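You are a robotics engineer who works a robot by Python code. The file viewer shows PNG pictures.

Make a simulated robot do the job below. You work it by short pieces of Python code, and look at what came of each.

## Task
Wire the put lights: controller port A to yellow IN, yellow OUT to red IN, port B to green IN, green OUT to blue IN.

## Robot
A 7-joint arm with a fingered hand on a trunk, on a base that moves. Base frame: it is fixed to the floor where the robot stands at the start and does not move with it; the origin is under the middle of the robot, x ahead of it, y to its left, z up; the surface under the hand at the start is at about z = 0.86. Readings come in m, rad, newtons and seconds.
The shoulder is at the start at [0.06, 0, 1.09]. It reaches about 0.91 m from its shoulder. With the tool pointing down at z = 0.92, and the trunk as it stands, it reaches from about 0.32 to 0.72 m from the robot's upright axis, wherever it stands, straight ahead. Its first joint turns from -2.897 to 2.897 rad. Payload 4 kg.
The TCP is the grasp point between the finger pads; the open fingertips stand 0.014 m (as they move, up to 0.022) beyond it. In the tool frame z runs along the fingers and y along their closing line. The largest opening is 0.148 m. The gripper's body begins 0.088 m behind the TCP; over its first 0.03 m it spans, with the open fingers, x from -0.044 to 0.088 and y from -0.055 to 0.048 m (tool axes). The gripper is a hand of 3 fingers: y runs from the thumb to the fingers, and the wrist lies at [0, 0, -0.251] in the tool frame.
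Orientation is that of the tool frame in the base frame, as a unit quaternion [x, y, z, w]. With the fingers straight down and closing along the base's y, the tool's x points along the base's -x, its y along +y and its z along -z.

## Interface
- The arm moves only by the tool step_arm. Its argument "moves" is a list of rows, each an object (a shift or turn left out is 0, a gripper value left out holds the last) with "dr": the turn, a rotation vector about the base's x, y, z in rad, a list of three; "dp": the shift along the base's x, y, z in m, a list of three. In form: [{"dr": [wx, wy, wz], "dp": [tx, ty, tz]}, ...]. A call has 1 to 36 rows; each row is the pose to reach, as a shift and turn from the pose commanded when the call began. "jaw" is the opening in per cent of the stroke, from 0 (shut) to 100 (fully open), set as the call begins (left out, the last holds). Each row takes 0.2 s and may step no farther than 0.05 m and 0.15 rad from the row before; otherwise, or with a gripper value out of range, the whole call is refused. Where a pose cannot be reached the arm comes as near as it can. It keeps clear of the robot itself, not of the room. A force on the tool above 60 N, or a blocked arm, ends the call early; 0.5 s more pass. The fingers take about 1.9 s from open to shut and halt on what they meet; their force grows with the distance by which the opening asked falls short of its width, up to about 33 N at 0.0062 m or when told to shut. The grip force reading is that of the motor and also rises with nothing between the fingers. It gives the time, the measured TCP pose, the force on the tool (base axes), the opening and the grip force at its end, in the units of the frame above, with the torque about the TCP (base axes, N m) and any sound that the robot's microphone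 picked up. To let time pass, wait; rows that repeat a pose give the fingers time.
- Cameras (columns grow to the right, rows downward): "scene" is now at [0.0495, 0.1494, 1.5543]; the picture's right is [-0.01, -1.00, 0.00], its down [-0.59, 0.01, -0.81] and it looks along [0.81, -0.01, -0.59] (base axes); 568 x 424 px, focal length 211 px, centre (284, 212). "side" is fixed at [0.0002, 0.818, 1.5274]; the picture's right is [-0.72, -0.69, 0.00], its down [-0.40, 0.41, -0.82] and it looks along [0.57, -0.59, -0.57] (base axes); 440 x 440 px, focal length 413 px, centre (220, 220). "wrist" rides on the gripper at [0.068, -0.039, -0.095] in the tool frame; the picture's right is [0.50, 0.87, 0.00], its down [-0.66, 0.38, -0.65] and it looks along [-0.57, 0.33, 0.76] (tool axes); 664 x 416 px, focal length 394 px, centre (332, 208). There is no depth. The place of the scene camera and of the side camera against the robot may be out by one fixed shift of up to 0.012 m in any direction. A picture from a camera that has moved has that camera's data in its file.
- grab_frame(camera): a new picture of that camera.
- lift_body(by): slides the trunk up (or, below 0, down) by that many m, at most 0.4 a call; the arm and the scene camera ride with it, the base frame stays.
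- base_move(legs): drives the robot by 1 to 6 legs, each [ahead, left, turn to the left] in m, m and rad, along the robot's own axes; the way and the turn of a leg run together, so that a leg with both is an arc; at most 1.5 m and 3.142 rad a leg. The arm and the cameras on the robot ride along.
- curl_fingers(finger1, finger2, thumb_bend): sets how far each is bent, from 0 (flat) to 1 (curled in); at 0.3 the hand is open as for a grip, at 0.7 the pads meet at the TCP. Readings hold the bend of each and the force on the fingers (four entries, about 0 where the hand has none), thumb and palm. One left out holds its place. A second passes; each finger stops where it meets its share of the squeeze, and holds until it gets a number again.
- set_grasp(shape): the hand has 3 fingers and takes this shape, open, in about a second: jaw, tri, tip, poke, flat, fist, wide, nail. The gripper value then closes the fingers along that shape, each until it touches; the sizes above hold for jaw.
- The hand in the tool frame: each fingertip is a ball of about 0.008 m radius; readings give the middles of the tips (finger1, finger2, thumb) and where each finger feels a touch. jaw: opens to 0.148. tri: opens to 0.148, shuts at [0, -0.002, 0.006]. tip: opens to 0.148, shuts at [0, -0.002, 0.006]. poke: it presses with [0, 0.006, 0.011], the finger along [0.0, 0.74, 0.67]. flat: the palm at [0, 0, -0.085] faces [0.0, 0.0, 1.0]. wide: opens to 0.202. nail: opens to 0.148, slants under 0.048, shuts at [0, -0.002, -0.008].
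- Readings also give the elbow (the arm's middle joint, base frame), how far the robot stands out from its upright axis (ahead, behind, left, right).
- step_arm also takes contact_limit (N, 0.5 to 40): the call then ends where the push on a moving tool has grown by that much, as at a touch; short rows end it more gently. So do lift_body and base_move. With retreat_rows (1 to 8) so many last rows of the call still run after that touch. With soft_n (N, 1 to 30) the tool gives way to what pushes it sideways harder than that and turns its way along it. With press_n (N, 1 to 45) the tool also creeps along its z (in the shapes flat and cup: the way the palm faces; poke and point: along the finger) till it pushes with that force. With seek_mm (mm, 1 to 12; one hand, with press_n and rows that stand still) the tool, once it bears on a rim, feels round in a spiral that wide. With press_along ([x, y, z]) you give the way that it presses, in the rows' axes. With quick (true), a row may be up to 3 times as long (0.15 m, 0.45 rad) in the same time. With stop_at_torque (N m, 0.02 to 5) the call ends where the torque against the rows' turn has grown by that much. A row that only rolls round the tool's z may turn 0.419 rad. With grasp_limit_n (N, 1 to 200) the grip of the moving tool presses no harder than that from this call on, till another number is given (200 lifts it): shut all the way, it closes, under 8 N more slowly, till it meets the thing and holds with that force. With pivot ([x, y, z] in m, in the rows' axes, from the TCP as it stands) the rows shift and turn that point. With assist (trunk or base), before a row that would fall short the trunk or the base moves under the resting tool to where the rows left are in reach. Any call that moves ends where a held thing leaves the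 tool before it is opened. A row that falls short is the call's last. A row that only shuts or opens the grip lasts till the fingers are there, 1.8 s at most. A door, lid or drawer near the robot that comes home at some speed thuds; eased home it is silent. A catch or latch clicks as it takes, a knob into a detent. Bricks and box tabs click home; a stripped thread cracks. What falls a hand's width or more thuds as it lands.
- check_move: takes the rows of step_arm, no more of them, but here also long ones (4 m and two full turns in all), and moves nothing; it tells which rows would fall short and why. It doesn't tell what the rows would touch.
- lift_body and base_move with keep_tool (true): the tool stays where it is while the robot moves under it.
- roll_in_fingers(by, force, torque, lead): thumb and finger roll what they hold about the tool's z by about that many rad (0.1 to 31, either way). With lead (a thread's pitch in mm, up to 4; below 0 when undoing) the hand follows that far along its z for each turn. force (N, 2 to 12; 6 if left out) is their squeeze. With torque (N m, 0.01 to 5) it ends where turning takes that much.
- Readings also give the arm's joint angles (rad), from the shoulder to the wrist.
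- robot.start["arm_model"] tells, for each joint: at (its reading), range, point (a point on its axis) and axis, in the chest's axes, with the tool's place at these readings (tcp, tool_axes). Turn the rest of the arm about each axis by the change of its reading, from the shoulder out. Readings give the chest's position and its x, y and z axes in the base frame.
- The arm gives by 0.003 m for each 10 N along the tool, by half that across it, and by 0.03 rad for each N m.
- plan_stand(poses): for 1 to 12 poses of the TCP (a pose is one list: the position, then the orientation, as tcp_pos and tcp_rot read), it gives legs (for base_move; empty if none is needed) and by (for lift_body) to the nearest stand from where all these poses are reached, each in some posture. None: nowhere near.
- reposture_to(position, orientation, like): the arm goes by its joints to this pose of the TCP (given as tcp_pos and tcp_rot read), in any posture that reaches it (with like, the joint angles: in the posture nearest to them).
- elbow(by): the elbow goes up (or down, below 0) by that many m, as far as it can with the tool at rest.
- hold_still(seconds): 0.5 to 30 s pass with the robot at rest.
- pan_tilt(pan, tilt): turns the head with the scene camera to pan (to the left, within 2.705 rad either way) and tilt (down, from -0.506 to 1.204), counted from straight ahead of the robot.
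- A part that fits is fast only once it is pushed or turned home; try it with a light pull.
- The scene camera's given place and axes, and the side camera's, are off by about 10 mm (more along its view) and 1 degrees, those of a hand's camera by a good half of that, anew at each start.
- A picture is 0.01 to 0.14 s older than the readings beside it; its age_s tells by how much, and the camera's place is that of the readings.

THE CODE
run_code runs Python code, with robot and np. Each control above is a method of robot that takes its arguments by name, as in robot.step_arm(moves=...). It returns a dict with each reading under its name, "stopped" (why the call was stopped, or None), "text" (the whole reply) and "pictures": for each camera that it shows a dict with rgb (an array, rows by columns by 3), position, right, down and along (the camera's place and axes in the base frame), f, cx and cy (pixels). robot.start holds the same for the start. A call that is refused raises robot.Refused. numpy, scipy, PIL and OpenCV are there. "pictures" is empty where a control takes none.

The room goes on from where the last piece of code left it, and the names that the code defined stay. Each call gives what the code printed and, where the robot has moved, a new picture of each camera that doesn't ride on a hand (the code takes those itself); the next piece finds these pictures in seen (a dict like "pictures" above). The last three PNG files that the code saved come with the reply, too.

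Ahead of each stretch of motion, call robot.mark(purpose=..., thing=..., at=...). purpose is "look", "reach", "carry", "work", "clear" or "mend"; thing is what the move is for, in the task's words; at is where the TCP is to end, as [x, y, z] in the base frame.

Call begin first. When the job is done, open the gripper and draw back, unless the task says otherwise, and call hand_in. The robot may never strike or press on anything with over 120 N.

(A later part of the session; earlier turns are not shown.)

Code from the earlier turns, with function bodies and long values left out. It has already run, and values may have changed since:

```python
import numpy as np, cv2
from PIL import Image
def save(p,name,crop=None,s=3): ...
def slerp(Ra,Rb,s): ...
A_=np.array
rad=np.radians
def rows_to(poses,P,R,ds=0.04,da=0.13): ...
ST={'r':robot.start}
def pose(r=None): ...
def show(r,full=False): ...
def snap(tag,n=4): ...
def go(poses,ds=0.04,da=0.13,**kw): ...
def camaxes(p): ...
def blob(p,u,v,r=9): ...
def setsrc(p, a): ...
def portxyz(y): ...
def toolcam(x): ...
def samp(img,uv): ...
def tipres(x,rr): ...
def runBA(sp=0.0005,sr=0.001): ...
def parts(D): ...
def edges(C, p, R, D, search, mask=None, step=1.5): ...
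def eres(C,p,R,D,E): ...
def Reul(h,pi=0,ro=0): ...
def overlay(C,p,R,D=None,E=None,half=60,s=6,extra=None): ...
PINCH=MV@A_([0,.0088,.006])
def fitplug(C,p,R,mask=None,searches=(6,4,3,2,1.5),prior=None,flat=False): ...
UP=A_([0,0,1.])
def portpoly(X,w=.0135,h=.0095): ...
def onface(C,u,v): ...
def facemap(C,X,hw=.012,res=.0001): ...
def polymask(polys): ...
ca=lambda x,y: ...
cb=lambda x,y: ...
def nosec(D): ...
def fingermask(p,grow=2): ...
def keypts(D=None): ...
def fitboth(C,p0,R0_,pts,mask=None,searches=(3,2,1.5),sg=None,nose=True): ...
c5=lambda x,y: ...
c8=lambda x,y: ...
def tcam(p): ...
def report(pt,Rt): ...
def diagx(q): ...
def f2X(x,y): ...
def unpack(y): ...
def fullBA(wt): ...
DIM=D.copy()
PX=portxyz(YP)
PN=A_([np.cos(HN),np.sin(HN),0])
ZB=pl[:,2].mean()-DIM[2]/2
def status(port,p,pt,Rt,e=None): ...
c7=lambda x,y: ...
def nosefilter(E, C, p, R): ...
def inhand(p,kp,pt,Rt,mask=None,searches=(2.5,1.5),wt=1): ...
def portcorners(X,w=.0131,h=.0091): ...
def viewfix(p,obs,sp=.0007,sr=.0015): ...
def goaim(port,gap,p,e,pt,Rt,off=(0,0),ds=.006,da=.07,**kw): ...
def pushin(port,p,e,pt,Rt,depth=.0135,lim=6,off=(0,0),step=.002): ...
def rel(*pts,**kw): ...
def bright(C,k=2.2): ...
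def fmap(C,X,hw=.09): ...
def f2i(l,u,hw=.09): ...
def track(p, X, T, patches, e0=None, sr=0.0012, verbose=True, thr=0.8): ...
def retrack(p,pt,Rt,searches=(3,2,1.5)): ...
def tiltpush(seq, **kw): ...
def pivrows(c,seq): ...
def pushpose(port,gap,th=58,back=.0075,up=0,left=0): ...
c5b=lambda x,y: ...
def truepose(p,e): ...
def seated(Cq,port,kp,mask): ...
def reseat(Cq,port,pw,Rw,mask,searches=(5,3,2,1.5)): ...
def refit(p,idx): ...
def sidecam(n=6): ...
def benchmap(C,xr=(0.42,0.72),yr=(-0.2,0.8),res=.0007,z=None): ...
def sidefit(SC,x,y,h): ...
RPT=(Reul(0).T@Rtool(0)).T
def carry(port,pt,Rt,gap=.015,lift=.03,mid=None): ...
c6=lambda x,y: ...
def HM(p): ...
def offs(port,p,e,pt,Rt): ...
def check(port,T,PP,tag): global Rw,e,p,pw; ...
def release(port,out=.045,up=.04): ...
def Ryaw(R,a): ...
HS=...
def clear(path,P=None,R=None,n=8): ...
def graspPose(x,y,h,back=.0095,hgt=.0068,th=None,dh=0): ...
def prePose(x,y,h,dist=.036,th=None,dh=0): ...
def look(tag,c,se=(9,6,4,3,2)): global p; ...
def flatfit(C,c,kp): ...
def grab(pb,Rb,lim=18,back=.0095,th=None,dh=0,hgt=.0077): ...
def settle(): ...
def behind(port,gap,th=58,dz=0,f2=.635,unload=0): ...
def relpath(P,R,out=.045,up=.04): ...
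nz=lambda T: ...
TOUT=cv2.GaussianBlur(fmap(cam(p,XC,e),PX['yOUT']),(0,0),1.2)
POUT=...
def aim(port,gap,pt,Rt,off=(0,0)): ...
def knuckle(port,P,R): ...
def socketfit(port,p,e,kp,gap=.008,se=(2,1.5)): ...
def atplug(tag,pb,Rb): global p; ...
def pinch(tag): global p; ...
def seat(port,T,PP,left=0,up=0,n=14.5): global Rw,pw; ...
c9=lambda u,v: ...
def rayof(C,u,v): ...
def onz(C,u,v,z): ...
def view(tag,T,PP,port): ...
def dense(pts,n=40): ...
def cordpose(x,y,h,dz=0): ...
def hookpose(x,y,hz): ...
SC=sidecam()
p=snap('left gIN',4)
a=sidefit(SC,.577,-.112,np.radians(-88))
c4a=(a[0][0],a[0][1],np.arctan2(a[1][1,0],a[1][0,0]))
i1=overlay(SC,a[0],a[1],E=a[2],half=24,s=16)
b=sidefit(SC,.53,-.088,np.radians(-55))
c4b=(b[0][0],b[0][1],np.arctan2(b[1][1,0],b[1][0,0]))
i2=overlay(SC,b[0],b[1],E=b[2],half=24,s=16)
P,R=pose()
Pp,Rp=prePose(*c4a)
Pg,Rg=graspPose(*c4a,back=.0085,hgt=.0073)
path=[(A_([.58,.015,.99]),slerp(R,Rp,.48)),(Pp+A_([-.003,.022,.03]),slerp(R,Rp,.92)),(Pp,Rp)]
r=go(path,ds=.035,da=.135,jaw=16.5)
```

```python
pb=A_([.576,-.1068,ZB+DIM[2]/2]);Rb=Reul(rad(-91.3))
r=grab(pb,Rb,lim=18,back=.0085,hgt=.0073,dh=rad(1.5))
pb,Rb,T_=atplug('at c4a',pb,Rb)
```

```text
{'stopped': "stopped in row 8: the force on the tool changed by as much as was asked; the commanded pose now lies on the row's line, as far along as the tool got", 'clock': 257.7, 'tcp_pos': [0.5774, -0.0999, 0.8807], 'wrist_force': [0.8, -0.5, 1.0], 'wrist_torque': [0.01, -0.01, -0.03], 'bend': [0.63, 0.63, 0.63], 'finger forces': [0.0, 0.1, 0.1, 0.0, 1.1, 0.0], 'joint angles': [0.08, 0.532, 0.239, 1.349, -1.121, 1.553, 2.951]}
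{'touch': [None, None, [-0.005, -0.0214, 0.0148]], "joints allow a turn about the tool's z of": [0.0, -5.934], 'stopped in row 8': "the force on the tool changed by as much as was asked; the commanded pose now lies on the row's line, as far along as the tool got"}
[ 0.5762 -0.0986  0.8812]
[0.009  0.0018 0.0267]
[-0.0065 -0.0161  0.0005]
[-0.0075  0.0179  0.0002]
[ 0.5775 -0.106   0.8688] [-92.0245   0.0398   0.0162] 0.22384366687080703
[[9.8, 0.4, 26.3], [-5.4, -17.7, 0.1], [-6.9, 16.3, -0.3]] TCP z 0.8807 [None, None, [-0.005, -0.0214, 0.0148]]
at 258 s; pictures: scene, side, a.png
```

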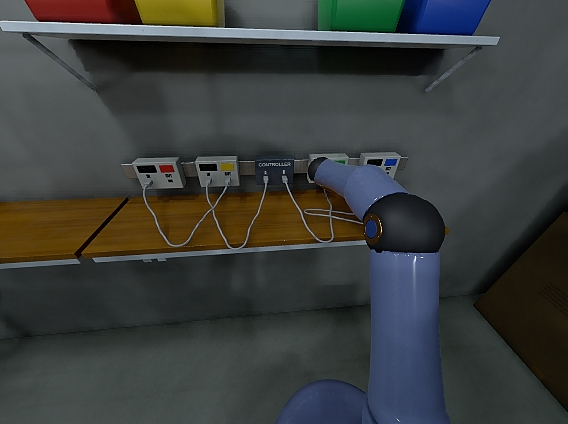

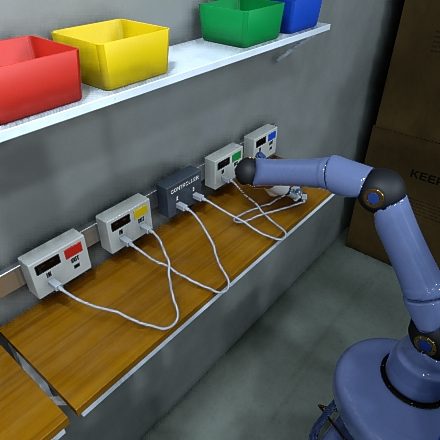

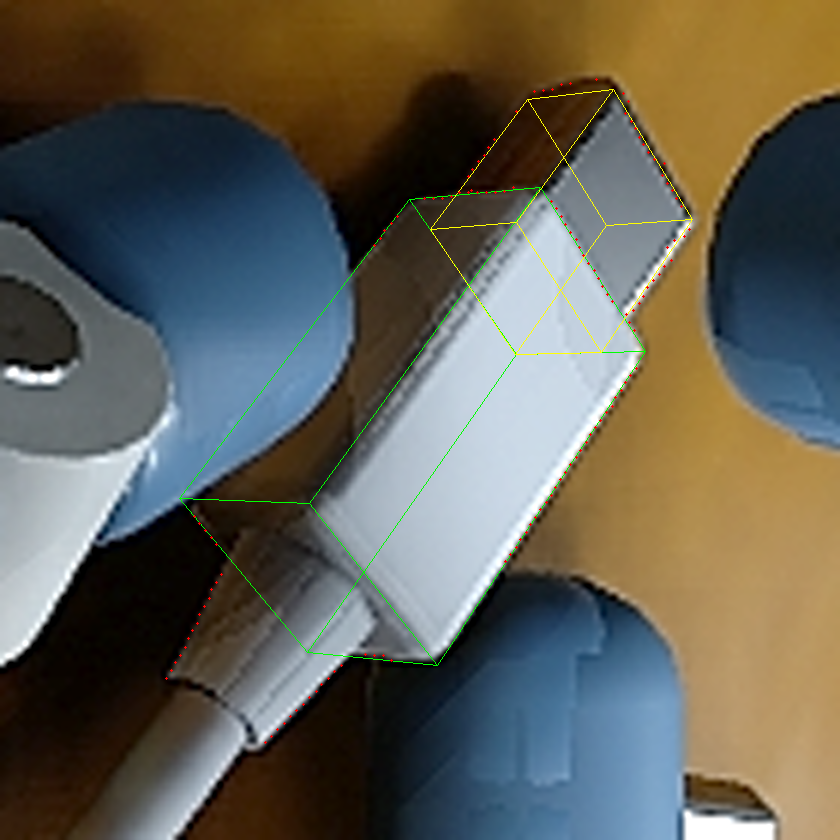

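```python
r=robot.step_arm(moves=[{'dp':[.0003,.0024,.0005]}]);show(r)
r=pinch('pinch c4a');Image.open('b.png').save('a.png')
r=robot.curl_fingers(thumb_bend=0.679);show(r);print(r['fingertips'])
settle();p=snap('firm c4a',6);save(bright(p,1.5),'b.png',(255,70,415,265),6)
```

```text
{'stopped': None, 'clock': 258.3, 'tcp_pos': [0.5772, -0.0971, 0.8807], 'wrist_force': [0.0, -0.1, 0.6], 'wrist_torque': [-0.02, -0.04, 0.04], 'bend': [0.63, 0.63, 0.63], 'finger forces': [0.0, 0.1, 0.0, 0.0, 0.6, 0.1], 'joint angles': [0.075, 0.532, 0.239, 1.346, -1.119, 1.559, 2.95]}
{'touch': [None, None, [-0.0053, -0.0218, 0.0151]], "joints allow a turn about the tool's z of": [0.0, -5.934]}
{'stopped': None, 'clock': 259.5, 'tcp_pos': [0.5773, -0.0971, 0.8807], 'wrist_force': [0.0, -0.3, -0.6], 'wrist_torque': [0.02, 0.01, -0.01], 'bend': [0.7, 0.65, 0.66], 'finger forces': [0.0, 5.3, 0.0, 0.0, 5.3, 0.0], 'joint angles': [0.075, 0.532, 0.239, 1.346, -1.119, 1.559, 2.95]}
{'mean force': [-0.12, -0.2, 0.07], 'touch': [None, [-0.0086, 0.0065, 0.0074], [-0.0029, -0.0071, 0.0045]]}
[[0.0072, 0.0039, 0.0058], [-0.0121, 0.0122, 0.0081], [0.0001, -0.0123, 0.0048]]
{'stopped': None, 'clock': 260.4, 'tcp_pos': [0.5772, -0.0971, 0.8807], 'wrist_force': [-0.5, 0.2, 0.0], 'wrist_torque': [0.0, 0.0, -0.03], 'bend': [0.7, 0.66, 0.68], 'finger forces': [0.0, 5.6, 0.0, 0.0, 5.5, 0.0], 'joint angles': [0.075, 0.532, 0.239, 1.346, -1.119, 1.559, 2.95]}
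{'mean force': [-0.04, 0.03, -0.27], 'touch': [None, [-0.008, 0.0055, 0.0081], [-0.0012, -0.0084, 0.0078]]}
[[0.0072, 0.0039, 0.0058], [-0.0096, 0.0105, 0.0082], [-0.0001, -0.0137, 0.0059]]
at 260 s; pictures: scene, side, a.png, b.png
```

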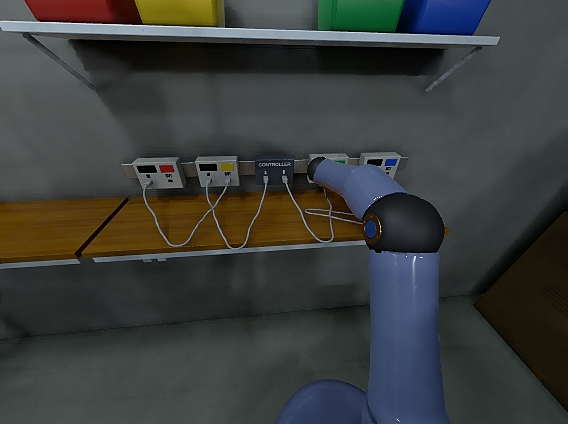

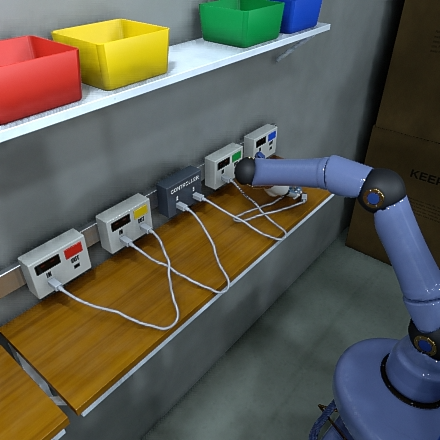

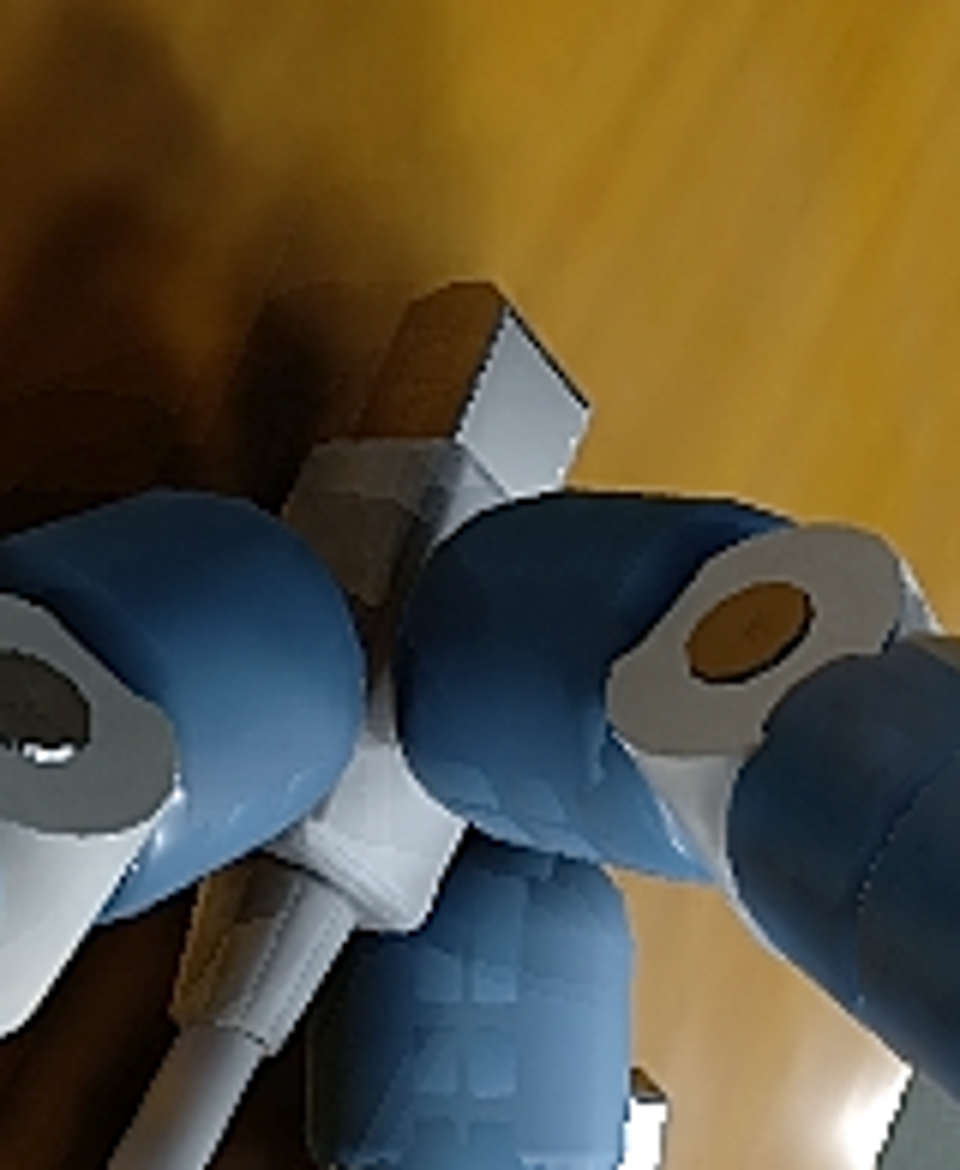

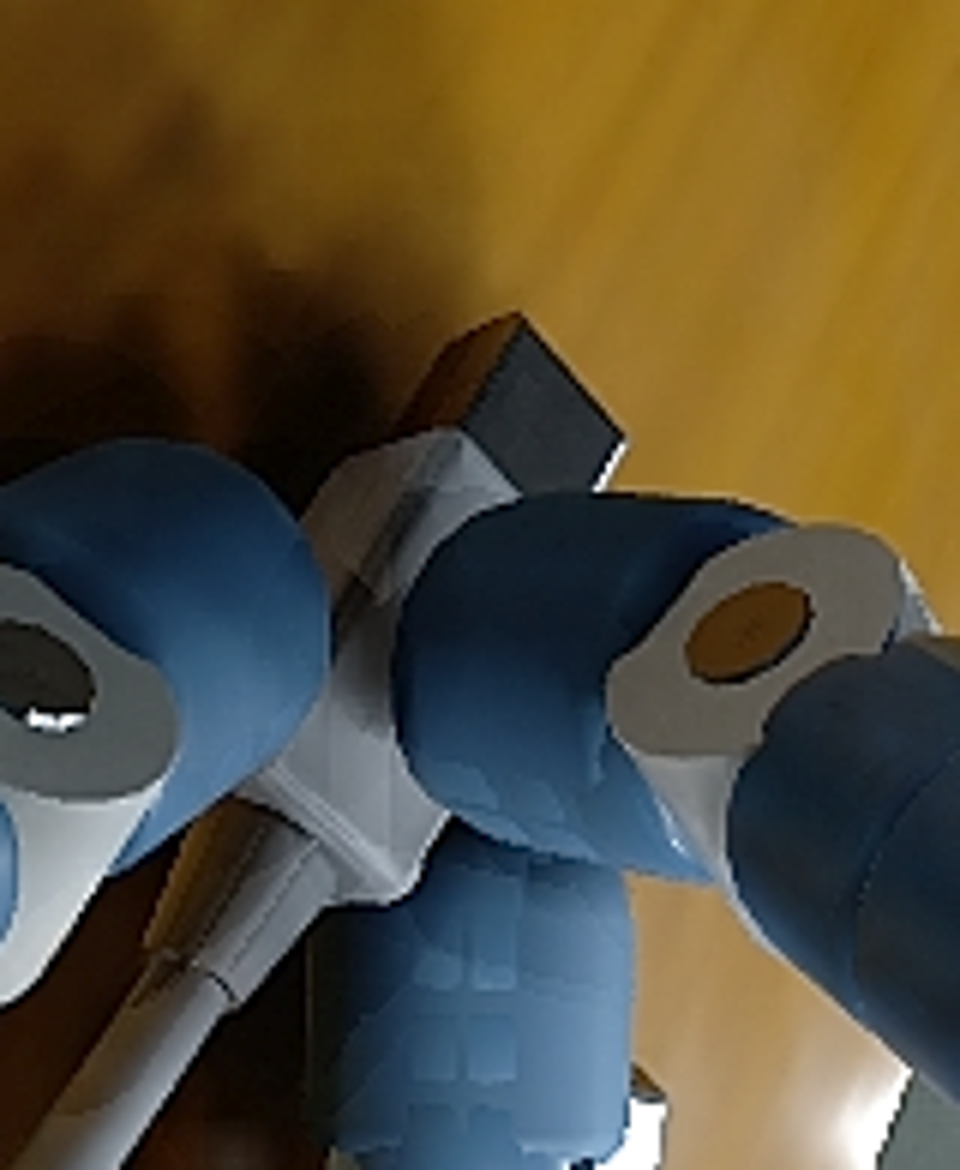

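```python
r=robot.curl_fingers(thumb_bend=0.684);show(r);print(r['fingertips'])
settle();p=snap('firm2 c4a',6);save(bright(p,1.6),'b.png',(255,70,415,265),6)
```

```text
{'stopped': None, 'clock': 261.4, 'tcp_pos': [0.5773, -0.0971, 0.8807], 'wrist_force': [0.2, -0.3, 0.5], 'wrist_torque': [0.01, -0.01, 0.0], 'bend': [0.7, 0.64, 0.68], 'finger forces': [0.2, 7.2, 0.0, 0.0, 7.4, 0.1], 'joint angles': [0.075, 0.532, 0.239, 1.346, -1.119, 1.559, 2.95]}
{'mean force': [0.03, -0.02, -0.03], 'touch': [None, [-0.0094, 0.0077, 0.0067], [-0.0034, -0.0052, 0.0059]]}
[[0.0072, 0.0039, 0.0058], [-0.0119, 0.013, 0.0089], [0.0002, -0.0101, 0.0046]]
at 261 s; pictures: scene, side, b.png
```

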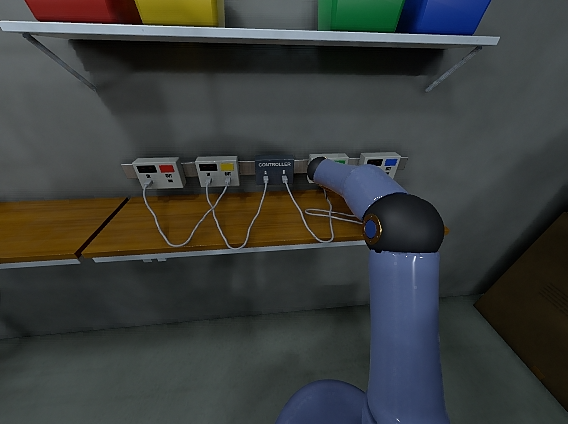

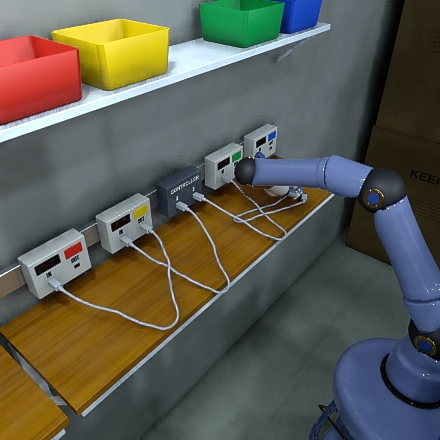

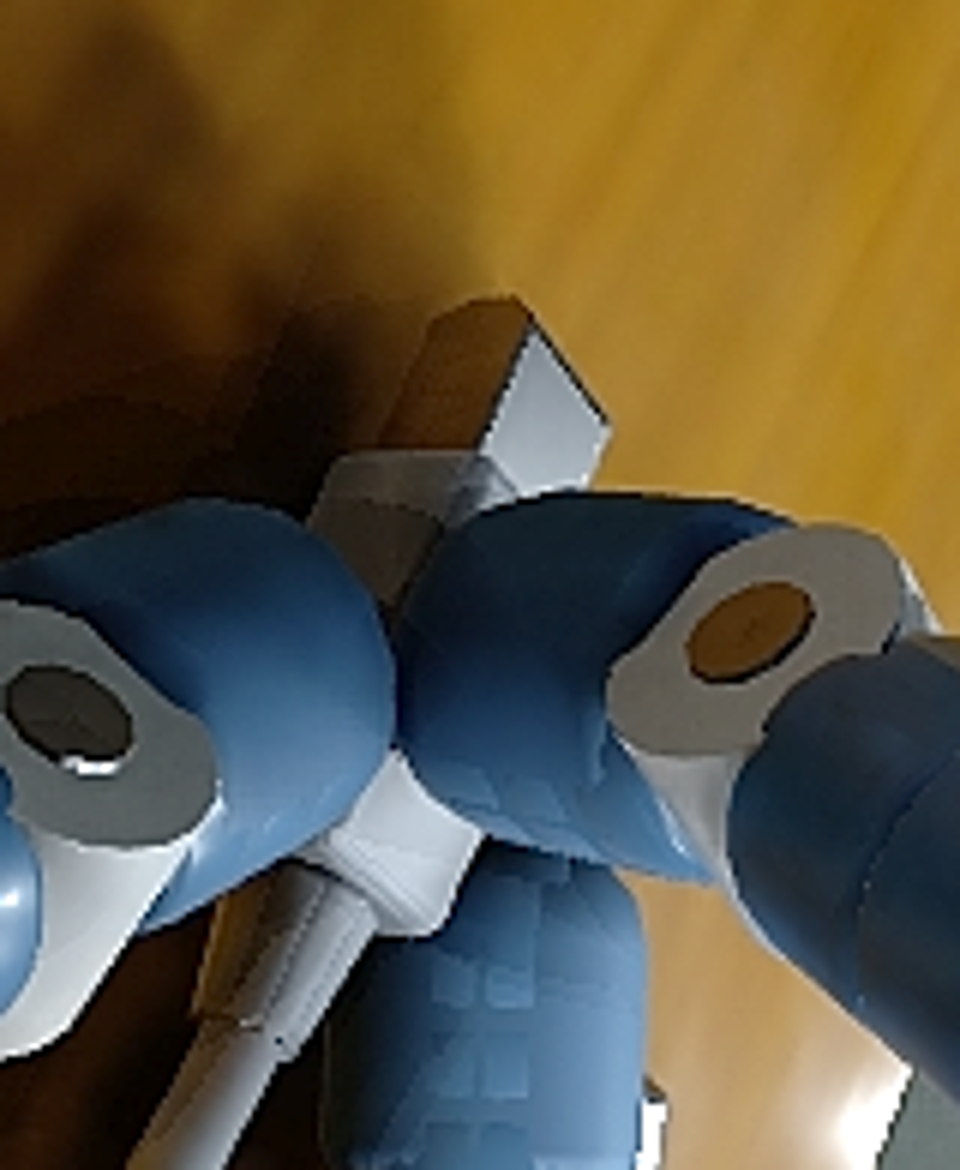

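```python
kp={'ntl':c6(535,323),'nbl':c6(433,322),'ntr':c6(611,428),'ftl':c6(485,457),'fbl':c6(333,455),'rtr':c6(436,937),'boot':c6(240,1035)}
pt,Rt,E=inhand(p,kp,PINCH+RPT@A_([.008,0,0]),RPT,wt=6)
Image.fromarray(overlay(bright(tcam(p),1.6),pt,Rt,E=E,half=80,s=6)).save('a.png')
for pit in (0,-3,-7):
    PITCH=pit
    print(pit,[knuckle('gOUT',*aim('gOUT',g,pt,Rt)) for g in (.015,.004,-.006)])
PITCH=0
P,R=pose();Pa,Ra=aim('gOUT',.018,pt,Rt);print(Pa)
path=[(P+UP*.008,R),(P+A_([0,0,.032]),slerp(R,Ra,.1)),(A_([.595,-.06,.945]),slerp(R,Ra,.55)),(A_([.618,-.005,.956]),slerp(R,Ra,.9)),(Pa-PN*.007,Ra),(Pa,Ra)]
clear(path,P,R);print(robot.check_move(moves=rows_to(path,P,R,.025,.12))['text'][:300],len(rows_to(path,P,R,.025,.12)))
for Pq,Rq in [(P,R)]+path:
    K_=keypts();X=Pq+Rq@(pt+Rt@K_['nose']);Xb=Pq+Rq@(pt+Rt@K_['boot']);print('nose',X,'boot',Xb,'d to crossing',np.linalg.norm(Xb-A_([.59,.06,.865])).round(3),'k_th',Pq+Rq@A_(HS['k_th'][0]))
```

```text
corner res [[-0.4, -0.6], [0.3, 0.1], [-0.8, -0.1], [-0.1, -0.2], [0.8, 0.0], [0.3, 0.8], [0.3, 0.1]]
plug in V [0.0014 0.0023 0.0142] yaw,pitch,roll deg [11.3508  0.4986  8.5028] nose V [-0.0035 -0.0104  0.0349]
  tip in plug frame [-0.0013  0.0038  0.0129]
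  tip in plug frame [-0.0083 -0.0141  0.0036]
  tip in plug frame [-0.0073  0.0122  0.001 ]
  touch [-0.0092 -0.0079  0.0034]
  touch [-0.0078  0.006   0.0007]
0 [np.float64(29.1), np.float64(18.1), np.float64(8.1)]
-3 [np.float64(31.3), np.float64(20.3), np.float64(10.3)]
-7 [np.float64(34.2), np.float64(23.2), np.float64(13.2)]
[0.6416 0.033  0.9529]
clearance mm {'cam': 38, 'body': 70, 'flange': 81, 'wrist': 63, 'k_th': 72, 'k_f1': 46, 'k_f2': 92, 'k2_f1': 33, 'k2_th': 53, 'k2_f2': 64}
every row is in reach
fingertips at the last pose, as now bent (base frame): [[0.651, 0.033, 0.957], [0.645, 0.015, 0.948], [0.643, 0.041, 0.946]] 17
nose [ 0.5808 -0.1323  0.8711] boot [ 0.5712 -0.0847  0.8715] d to crossing 0.146 k_th [ 0.6205 -0.0499  0.8803]
nose [ 0.5808 -0.1323  0.8791] boot [ 0.5712 -0.0847  0.8795] d to crossing 0.147 k_th [ 0.6205 -0.0499  0.8883]
nose [ 0.5858 -0.1315  0.9035] boot [ 0.5694 -0.0858  0.9034] d to crossing 0.152 k_th [ 0.6132 -0.0441  0.9113]
nose [ 0.6225 -0.0828  0.9368] boot [ 0.5817 -0.0565  0.9357] d to crossing 0.137 k_th [0.5913 0.0037 0.9395]
nose [ 0.6529 -0.012   0.9475] boot [ 0.6045 -0.0089  0.9471] d to crossing 0.108 k_th [0.5837 0.0485 0.9483]
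nose [0.6702 0.0304 0.9442] boot [0.6218 0.0265 0.9442] d to crossing 0.092 k_th [0.5929 0.0803 0.9449]
nose [0.6771 0.031  0.9442] boot [0.6288 0.0271 0.9442] d to crossing 0.094 k_th [0.5999 0.0809 0.9449]
at 261 s; pictures: scene, side, a.png
```

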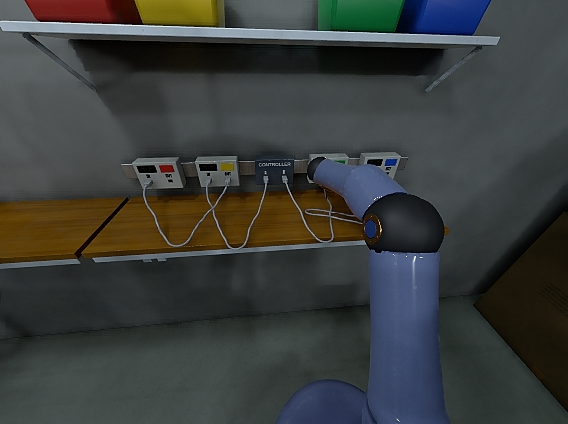

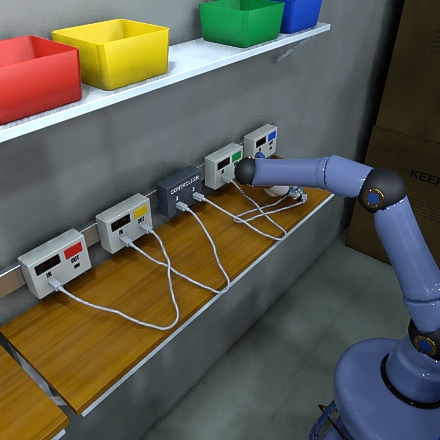

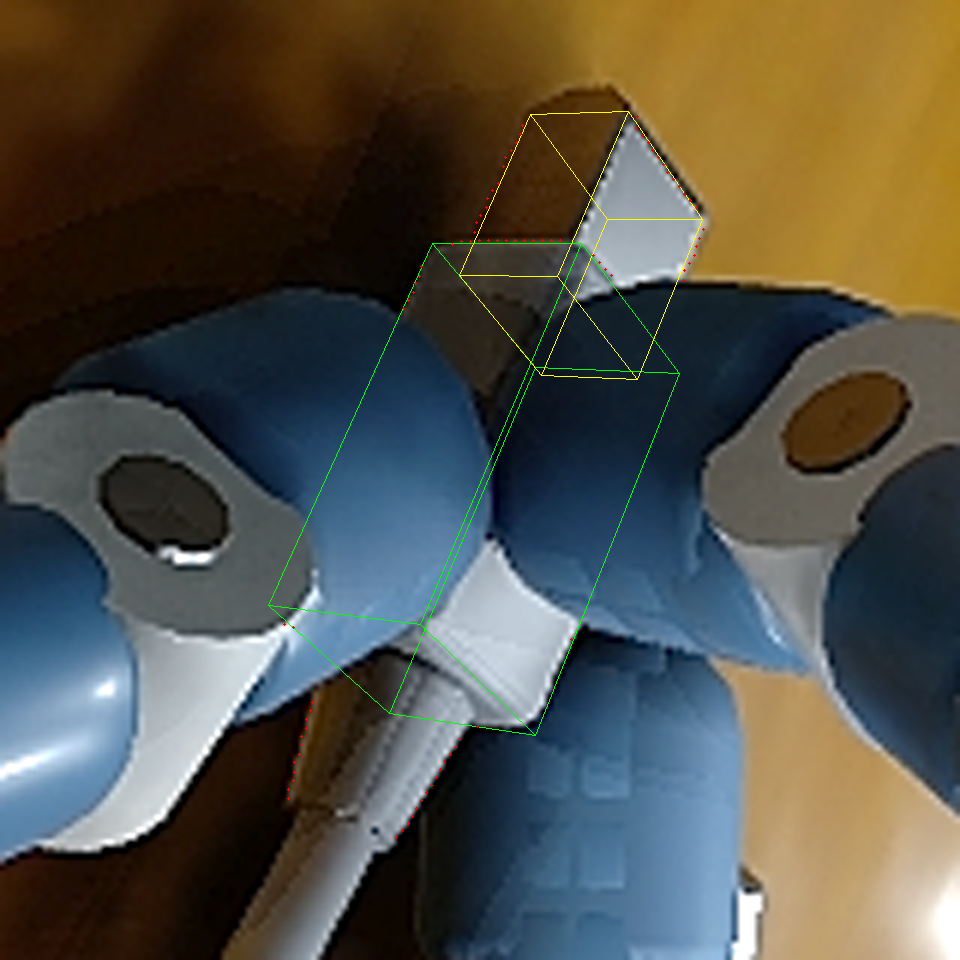

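```python
robot.mark(purpose="carry",thing="plug of the last cable to green OUT",at=Pa.tolist())
r=go(path,ds=.025,da=.12);print(r['fingertips'])
settle();p=snap('pre gOUT',8);save(bright(p,1.3),'b.png',(255,70,415,265),6);save(p,'a.png',None,2)
SC=sidecam();Image.fromarray(benchmap(SC,(0.42,0.74),(-0.2,0.3),res=.0005)).save('c.png')
e=track(p,PX['gOUT'],TOUT,POUT)
```

```text
{'stopped': None, 'clock': 265.2, 'tcp_pos': [0.6403, 0.0335, 0.9539], 'wrist_force': [0.1, 0.5, -0.4], 'wrist_torque': [0.01, -0.01, 0.02], 'bend': [0.7, 0.64, 0.68], 'finger forces': [0.3, 7.0, 0.0, 0.0, 7.3, 0.1], 'joint angles': [0.241, 0.031, 0.255, 1.831, -0.686, 0.302, 1.649]}
{'touch': [[0.0025, -0.001, 0.0089], [-0.0096, 0.009, 0.008], [-0.0037, -0.0035, 0.0049]], "joints allow a turn about the tool's z of": [1.396, -4.712]}
[[0.0072, 0.0039, 0.0058], [-0.0127, 0.0129, 0.0093], [0.0005, -0.0087, 0.0041]]
track [0.99, 0.99, 0.99, 0.98, 1.0, 0.92] e [ 0.0013 -0.0027 -0.0004  0.0003 -0.0004  0.0002] res [-0.3 -1.6  0.1 -0.6  0.8  0.2  0.8  0.3  1.   0.3 -8.9  0.9]
at 265 s; pictures: scene, side, b.png, a.png, c.png
```

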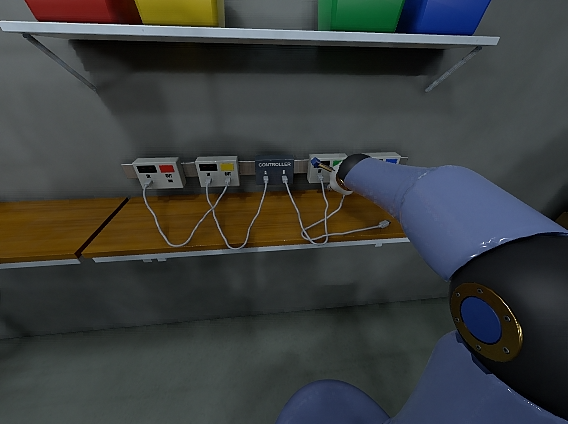

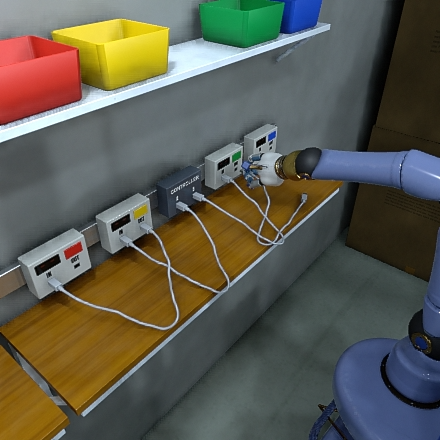

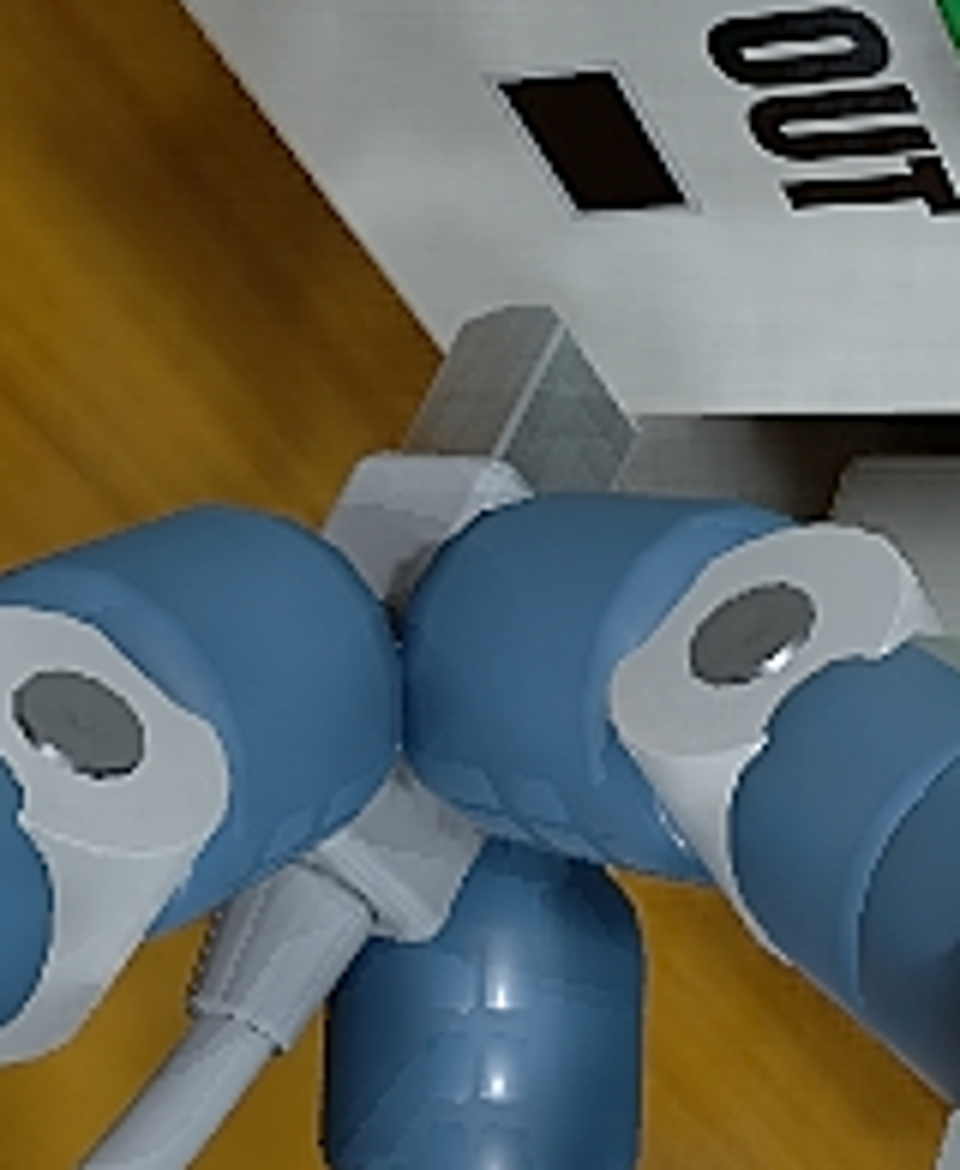

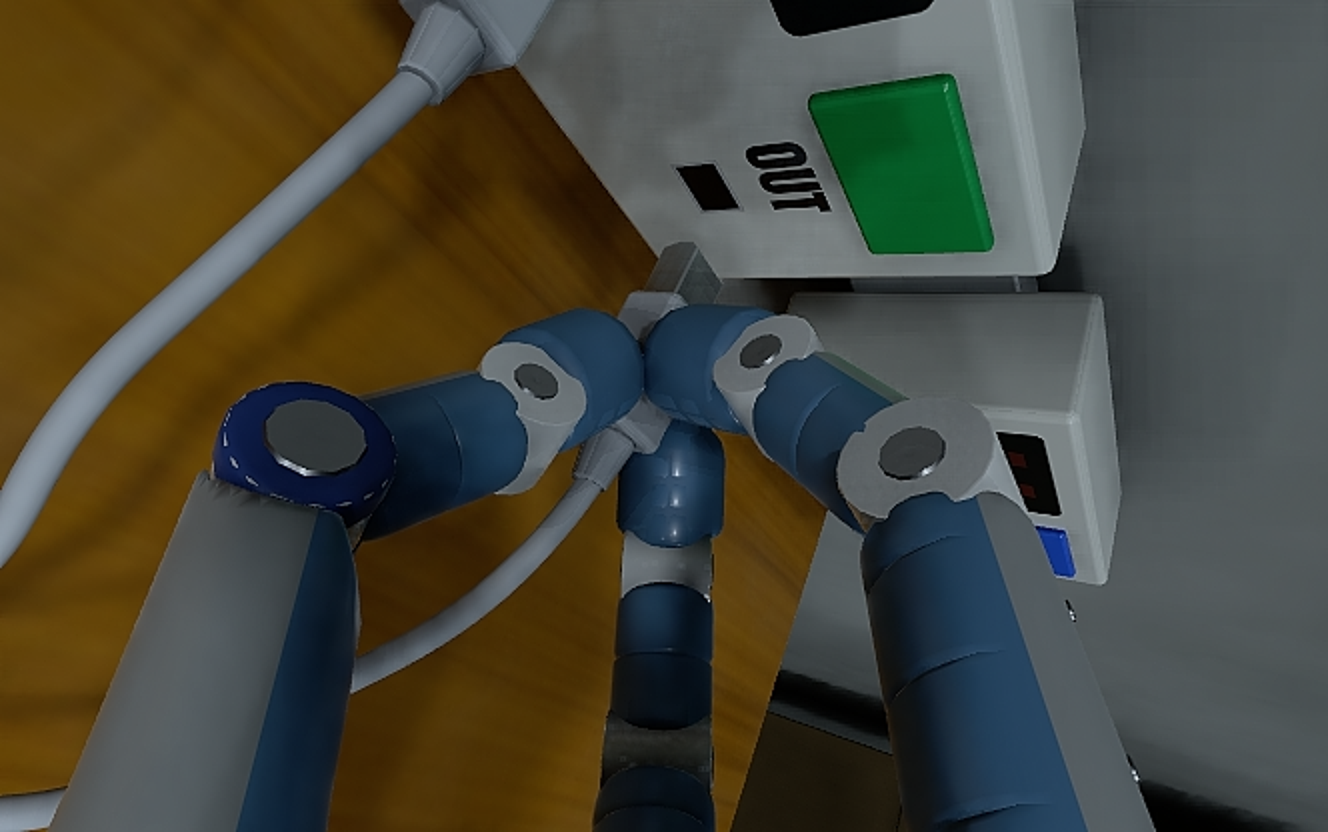

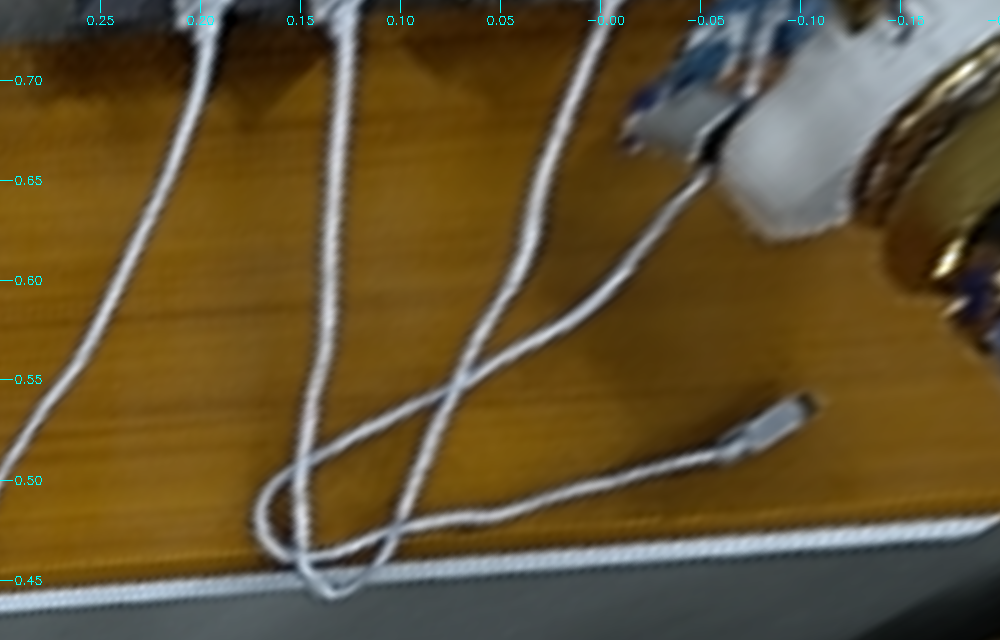

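```python
kp={'ntl':c6(569,330),'nbl':c6(466,325),'ntr':c6(640,428),'ftl':c6(497,460),'fbl':c6(362,458),'rtr':c6(430,942),'boot':c6(232,1028)}
pt,Rt,E=inhand(p,kp,pt,Rt,wt=6)
Image.fromarray(overlay(bright(tcam(p),1.3),pt,Rt,E=E,half=80,s=6)).save('a.png')
print(offs('gOUT',p,e,pt,Rt))
for pit in (0,-3,-5):
    PITCH=pit
    print(pit,[knuckle('gOUT',*aim('gOUT',g,pt,Rt)) for g in (.015,.004,-.006,-.009)])
print(POUT)
```

```text
corner res [[-1.6, -1.2], [0.0, -0.5], [-0.4, 0.1], [0.4, 0.4], [-0.0, -0.6], [1.3, 0.1], [0.9, 0.3]]
plug in V [0.0027 0.0022 0.0155] yaw,pitch,roll deg [11.7337 -4.0841  6.2841] nose V [-0.0024 -0.0122  0.0351]
  tip in plug frame [-0.0011  0.0049  0.0136]
  tip in plug frame [-0.0093 -0.0129  0.0034]
  tip in plug frame [-0.0079  0.0129  0.0037]
  touch [-0.002   0.0061  0.0063]
  touch [-0.0089 -0.0078  0.0041]
  touch [-0.0092  0.0063  0.0032]
nose-port mm (in, left, up) [-17.37  -3.27   2.  ] yaw,pitch,roll [ 1.  -4.3 -1.9]
[-17.3652  -3.2724   2.0032]
0 [np.float64(26.4), np.float64(15.4), np.float64(5.4), np.float64(2.4)]
-3 [np.float64(28.7), np.float64(17.7), np.float64(7.7), np.float64(4.7)]
-5 [np.float64(30.1), np.float64(19.1), np.float64(9.1), np.float64(6.1)]
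[(0.006, 0.0045, 0.004, 0.003), (-0.006, 0.0045, 0.004, 0.003), (0.0062, 0.0185, 0.0045, 0.008), (-0.006, 0.0185, 0.0045, 0.008), (0.031, 0.031, 0.005, 0.005), (0.0175, 0.029, 0.004, 0.003)]
at 265 s; pictures: a.png
```

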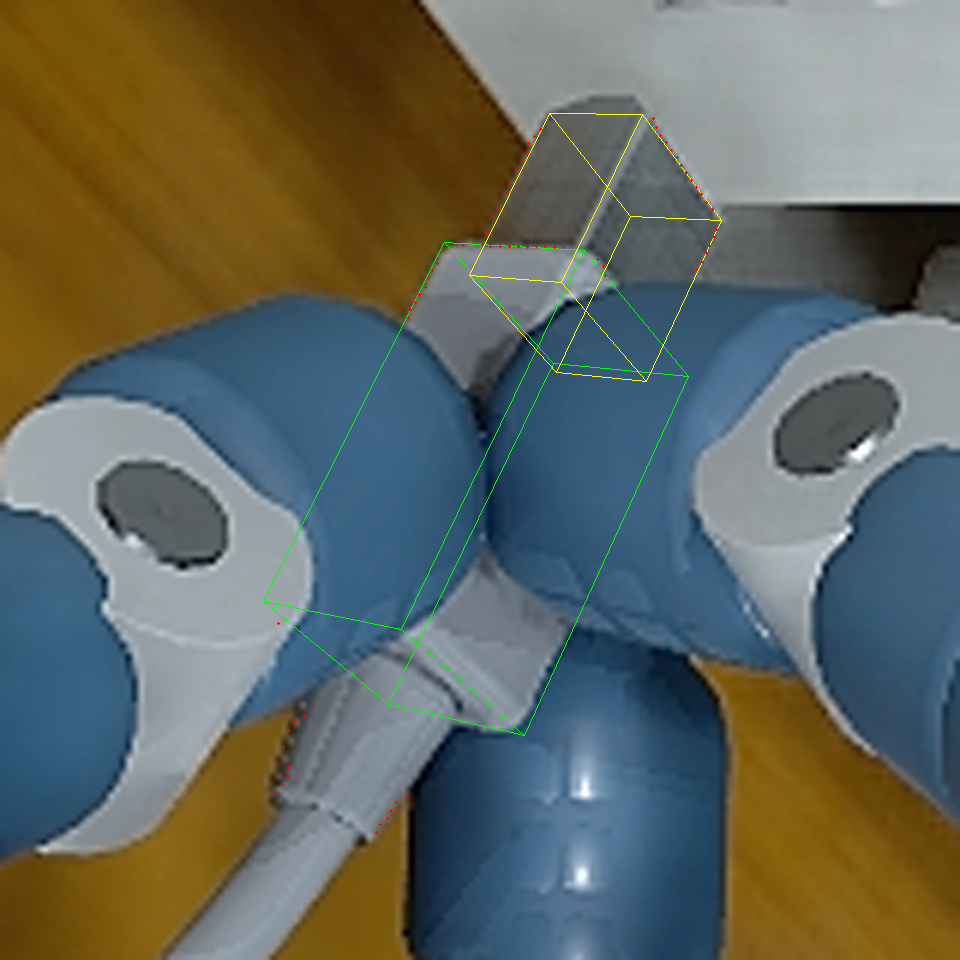

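```python
PITCH=-3
PG=POUT[:5]
e=track(p,PX['gOUT'],TOUT,PG)
robot.mark(purpose="work",thing="plug into green OUT",at=aim('gOUT',-.006,pt,Rt)[0].tolist())
r=goaim('gOUT',.004,p,e,pt,Rt,off=(.0002,0),ds=.005,da=.05);print(r['fingertips'])
settle();p=snap('near gOUT',8);save(bright(p,1.3),'b.png',(255,70,415,265),6)
e=track(p,PX['gOUT'],TOUT,PG)
print(offs('gOUT',p,e,pt,Rt))
Image.fromarray(overlay(bright(tcam(p),1.3),pt,Rt,E=E,half=80,s=6)).save('a.png')
```

```text
track [0.99, 0.99, 0.99, 0.98, 1.0] e [ 0.0011 -0.0026 -0.0002  0.0008 -0.0003  0.0002] res [-0.6 -1.5 -0.3 -0.7  0.2  0.2  0.1  0.2  0.5  1.2]
{'stopped': None, 'clock': 266.1, 'tcp_pos': [0.6551, 0.0386, 0.951], 'wrist_force': [0.2, 0.0, 0.6], 'wrist_torque': [0.01, 0.01, -0.03], 'bend': [0.7, 0.64, 0.68], 'finger forces': [0.4, 7.1, 0.0, 0.0, 7.3, 0.0], 'joint angles': [0.234, 0.084, 0.271, 1.758, -0.637, 0.356, 1.625]}
{'touch': [[0.0035, -0.0003, 0.0079], [-0.0097, 0.0089, 0.0077], [-0.0024, -0.004, 0.0057]], "joints allow a turn about the tool's z of": [1.396, -5.061]}
[[0.0072, 0.0039, 0.0058], [-0.0127, 0.0129, 0.0093], [0.0005, -0.0087, 0.0041]]
track [0.97, 0.99, 0.98, 0.96, 0.99] e [ 0.0005 -0.0008  0.0004  0.0004 -0.0004  0.0002] res [-1.  -2.1  0.2 -0.3  0.2  0.3  0.4  0.5  0.1  0.8]
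nose-port mm (in, left, up) [-3.14  2.51 -1.05] yaw,pitch,roll [ 0.3 -3.1 -0. ]
[-3.1416  2.5126 -1.0535]
at 266 s; pictures: scene, side, b.png, a.png
```

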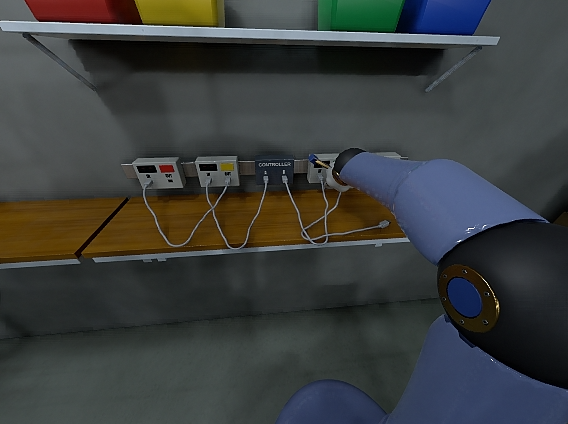

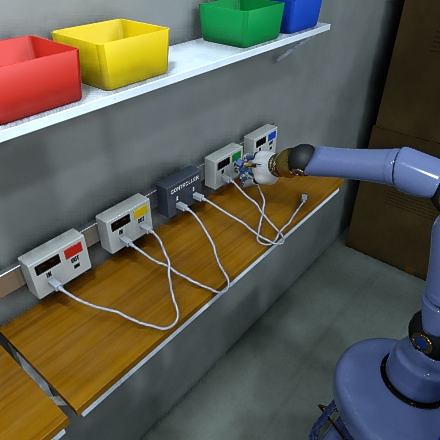

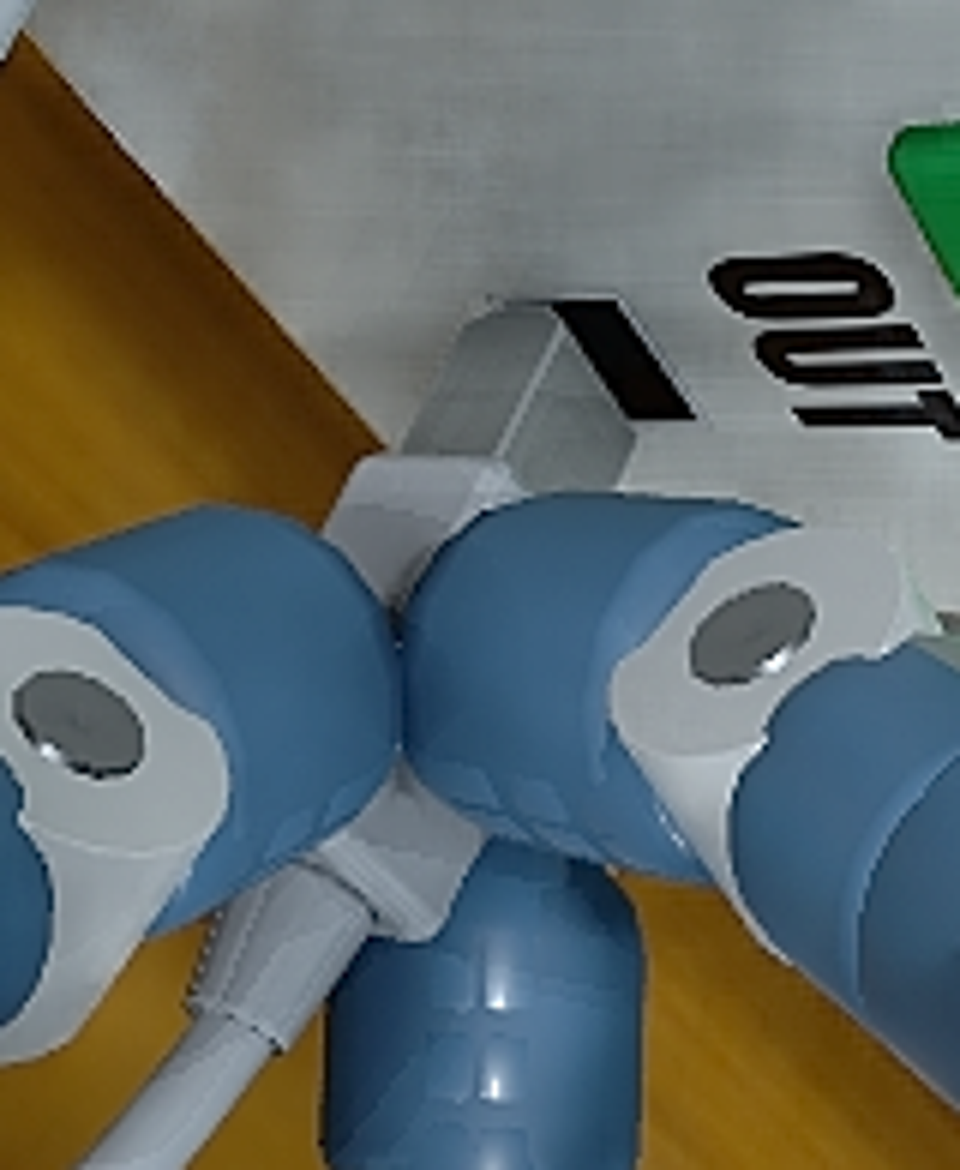

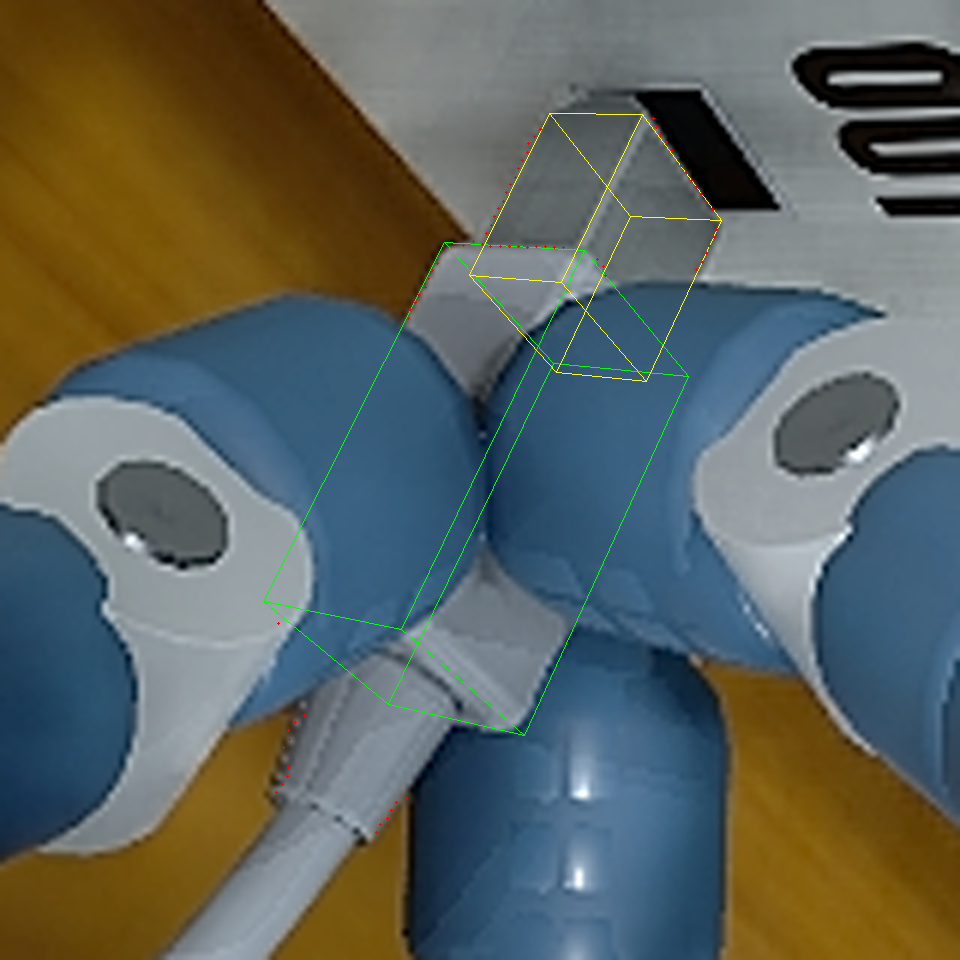

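```python
r=rel((.3,-1.2,.5),(.6,-2.2,1.0))
settle();p=snap('near gOUT2',8);save(bright(p,1.3),'b.png',(255,70,415,265),6)
e=track(p,PX['gOUT'],TOUT,PG)
print(offs('gOUT',p,e,pt,Rt))
```

```text
{'stopped': None, 'clock': 266.8, 'tcp_pos': [0.6552, 0.036, 0.9526], 'wrist_force': [0.3, 0.2, -0.2], 'wrist_torque': [-0.01, -0.02, -0.04], 'bend': [0.7, 0.64, 0.68], 'finger forces': [0.5, 7.0, 0.1, 0.0, 7.2, 0.0], 'joint angles': [0.243, 0.086, 0.271, 1.752, -0.614, 0.354, 1.597]}
{'touch': [[0.0031, -0.0014, 0.0079], [-0.0102, 0.0091, 0.0075], [-0.0028, -0.0032, 0.0047]], "joints allow a turn about the tool's z of": [1.396, -5.061]}
track [0.99, 0.95, 0.97, 0.96, 1.0] e [ 0.0014 -0.0016 -0.      0.001  -0.0004  0.0003] res [-0.5 -1.9 -0.9 -2.   0.4  0.7  0.5  0.7  0.4  1.2]
nose-port mm (in, left, up) [-2.4  -0.89  0.12] yaw,pitch,roll [ 0.4 -3.1  0.1]
[-2.3977 -0.8896  0.1186]
at 267 s; pictures: scene, side, b.png
```

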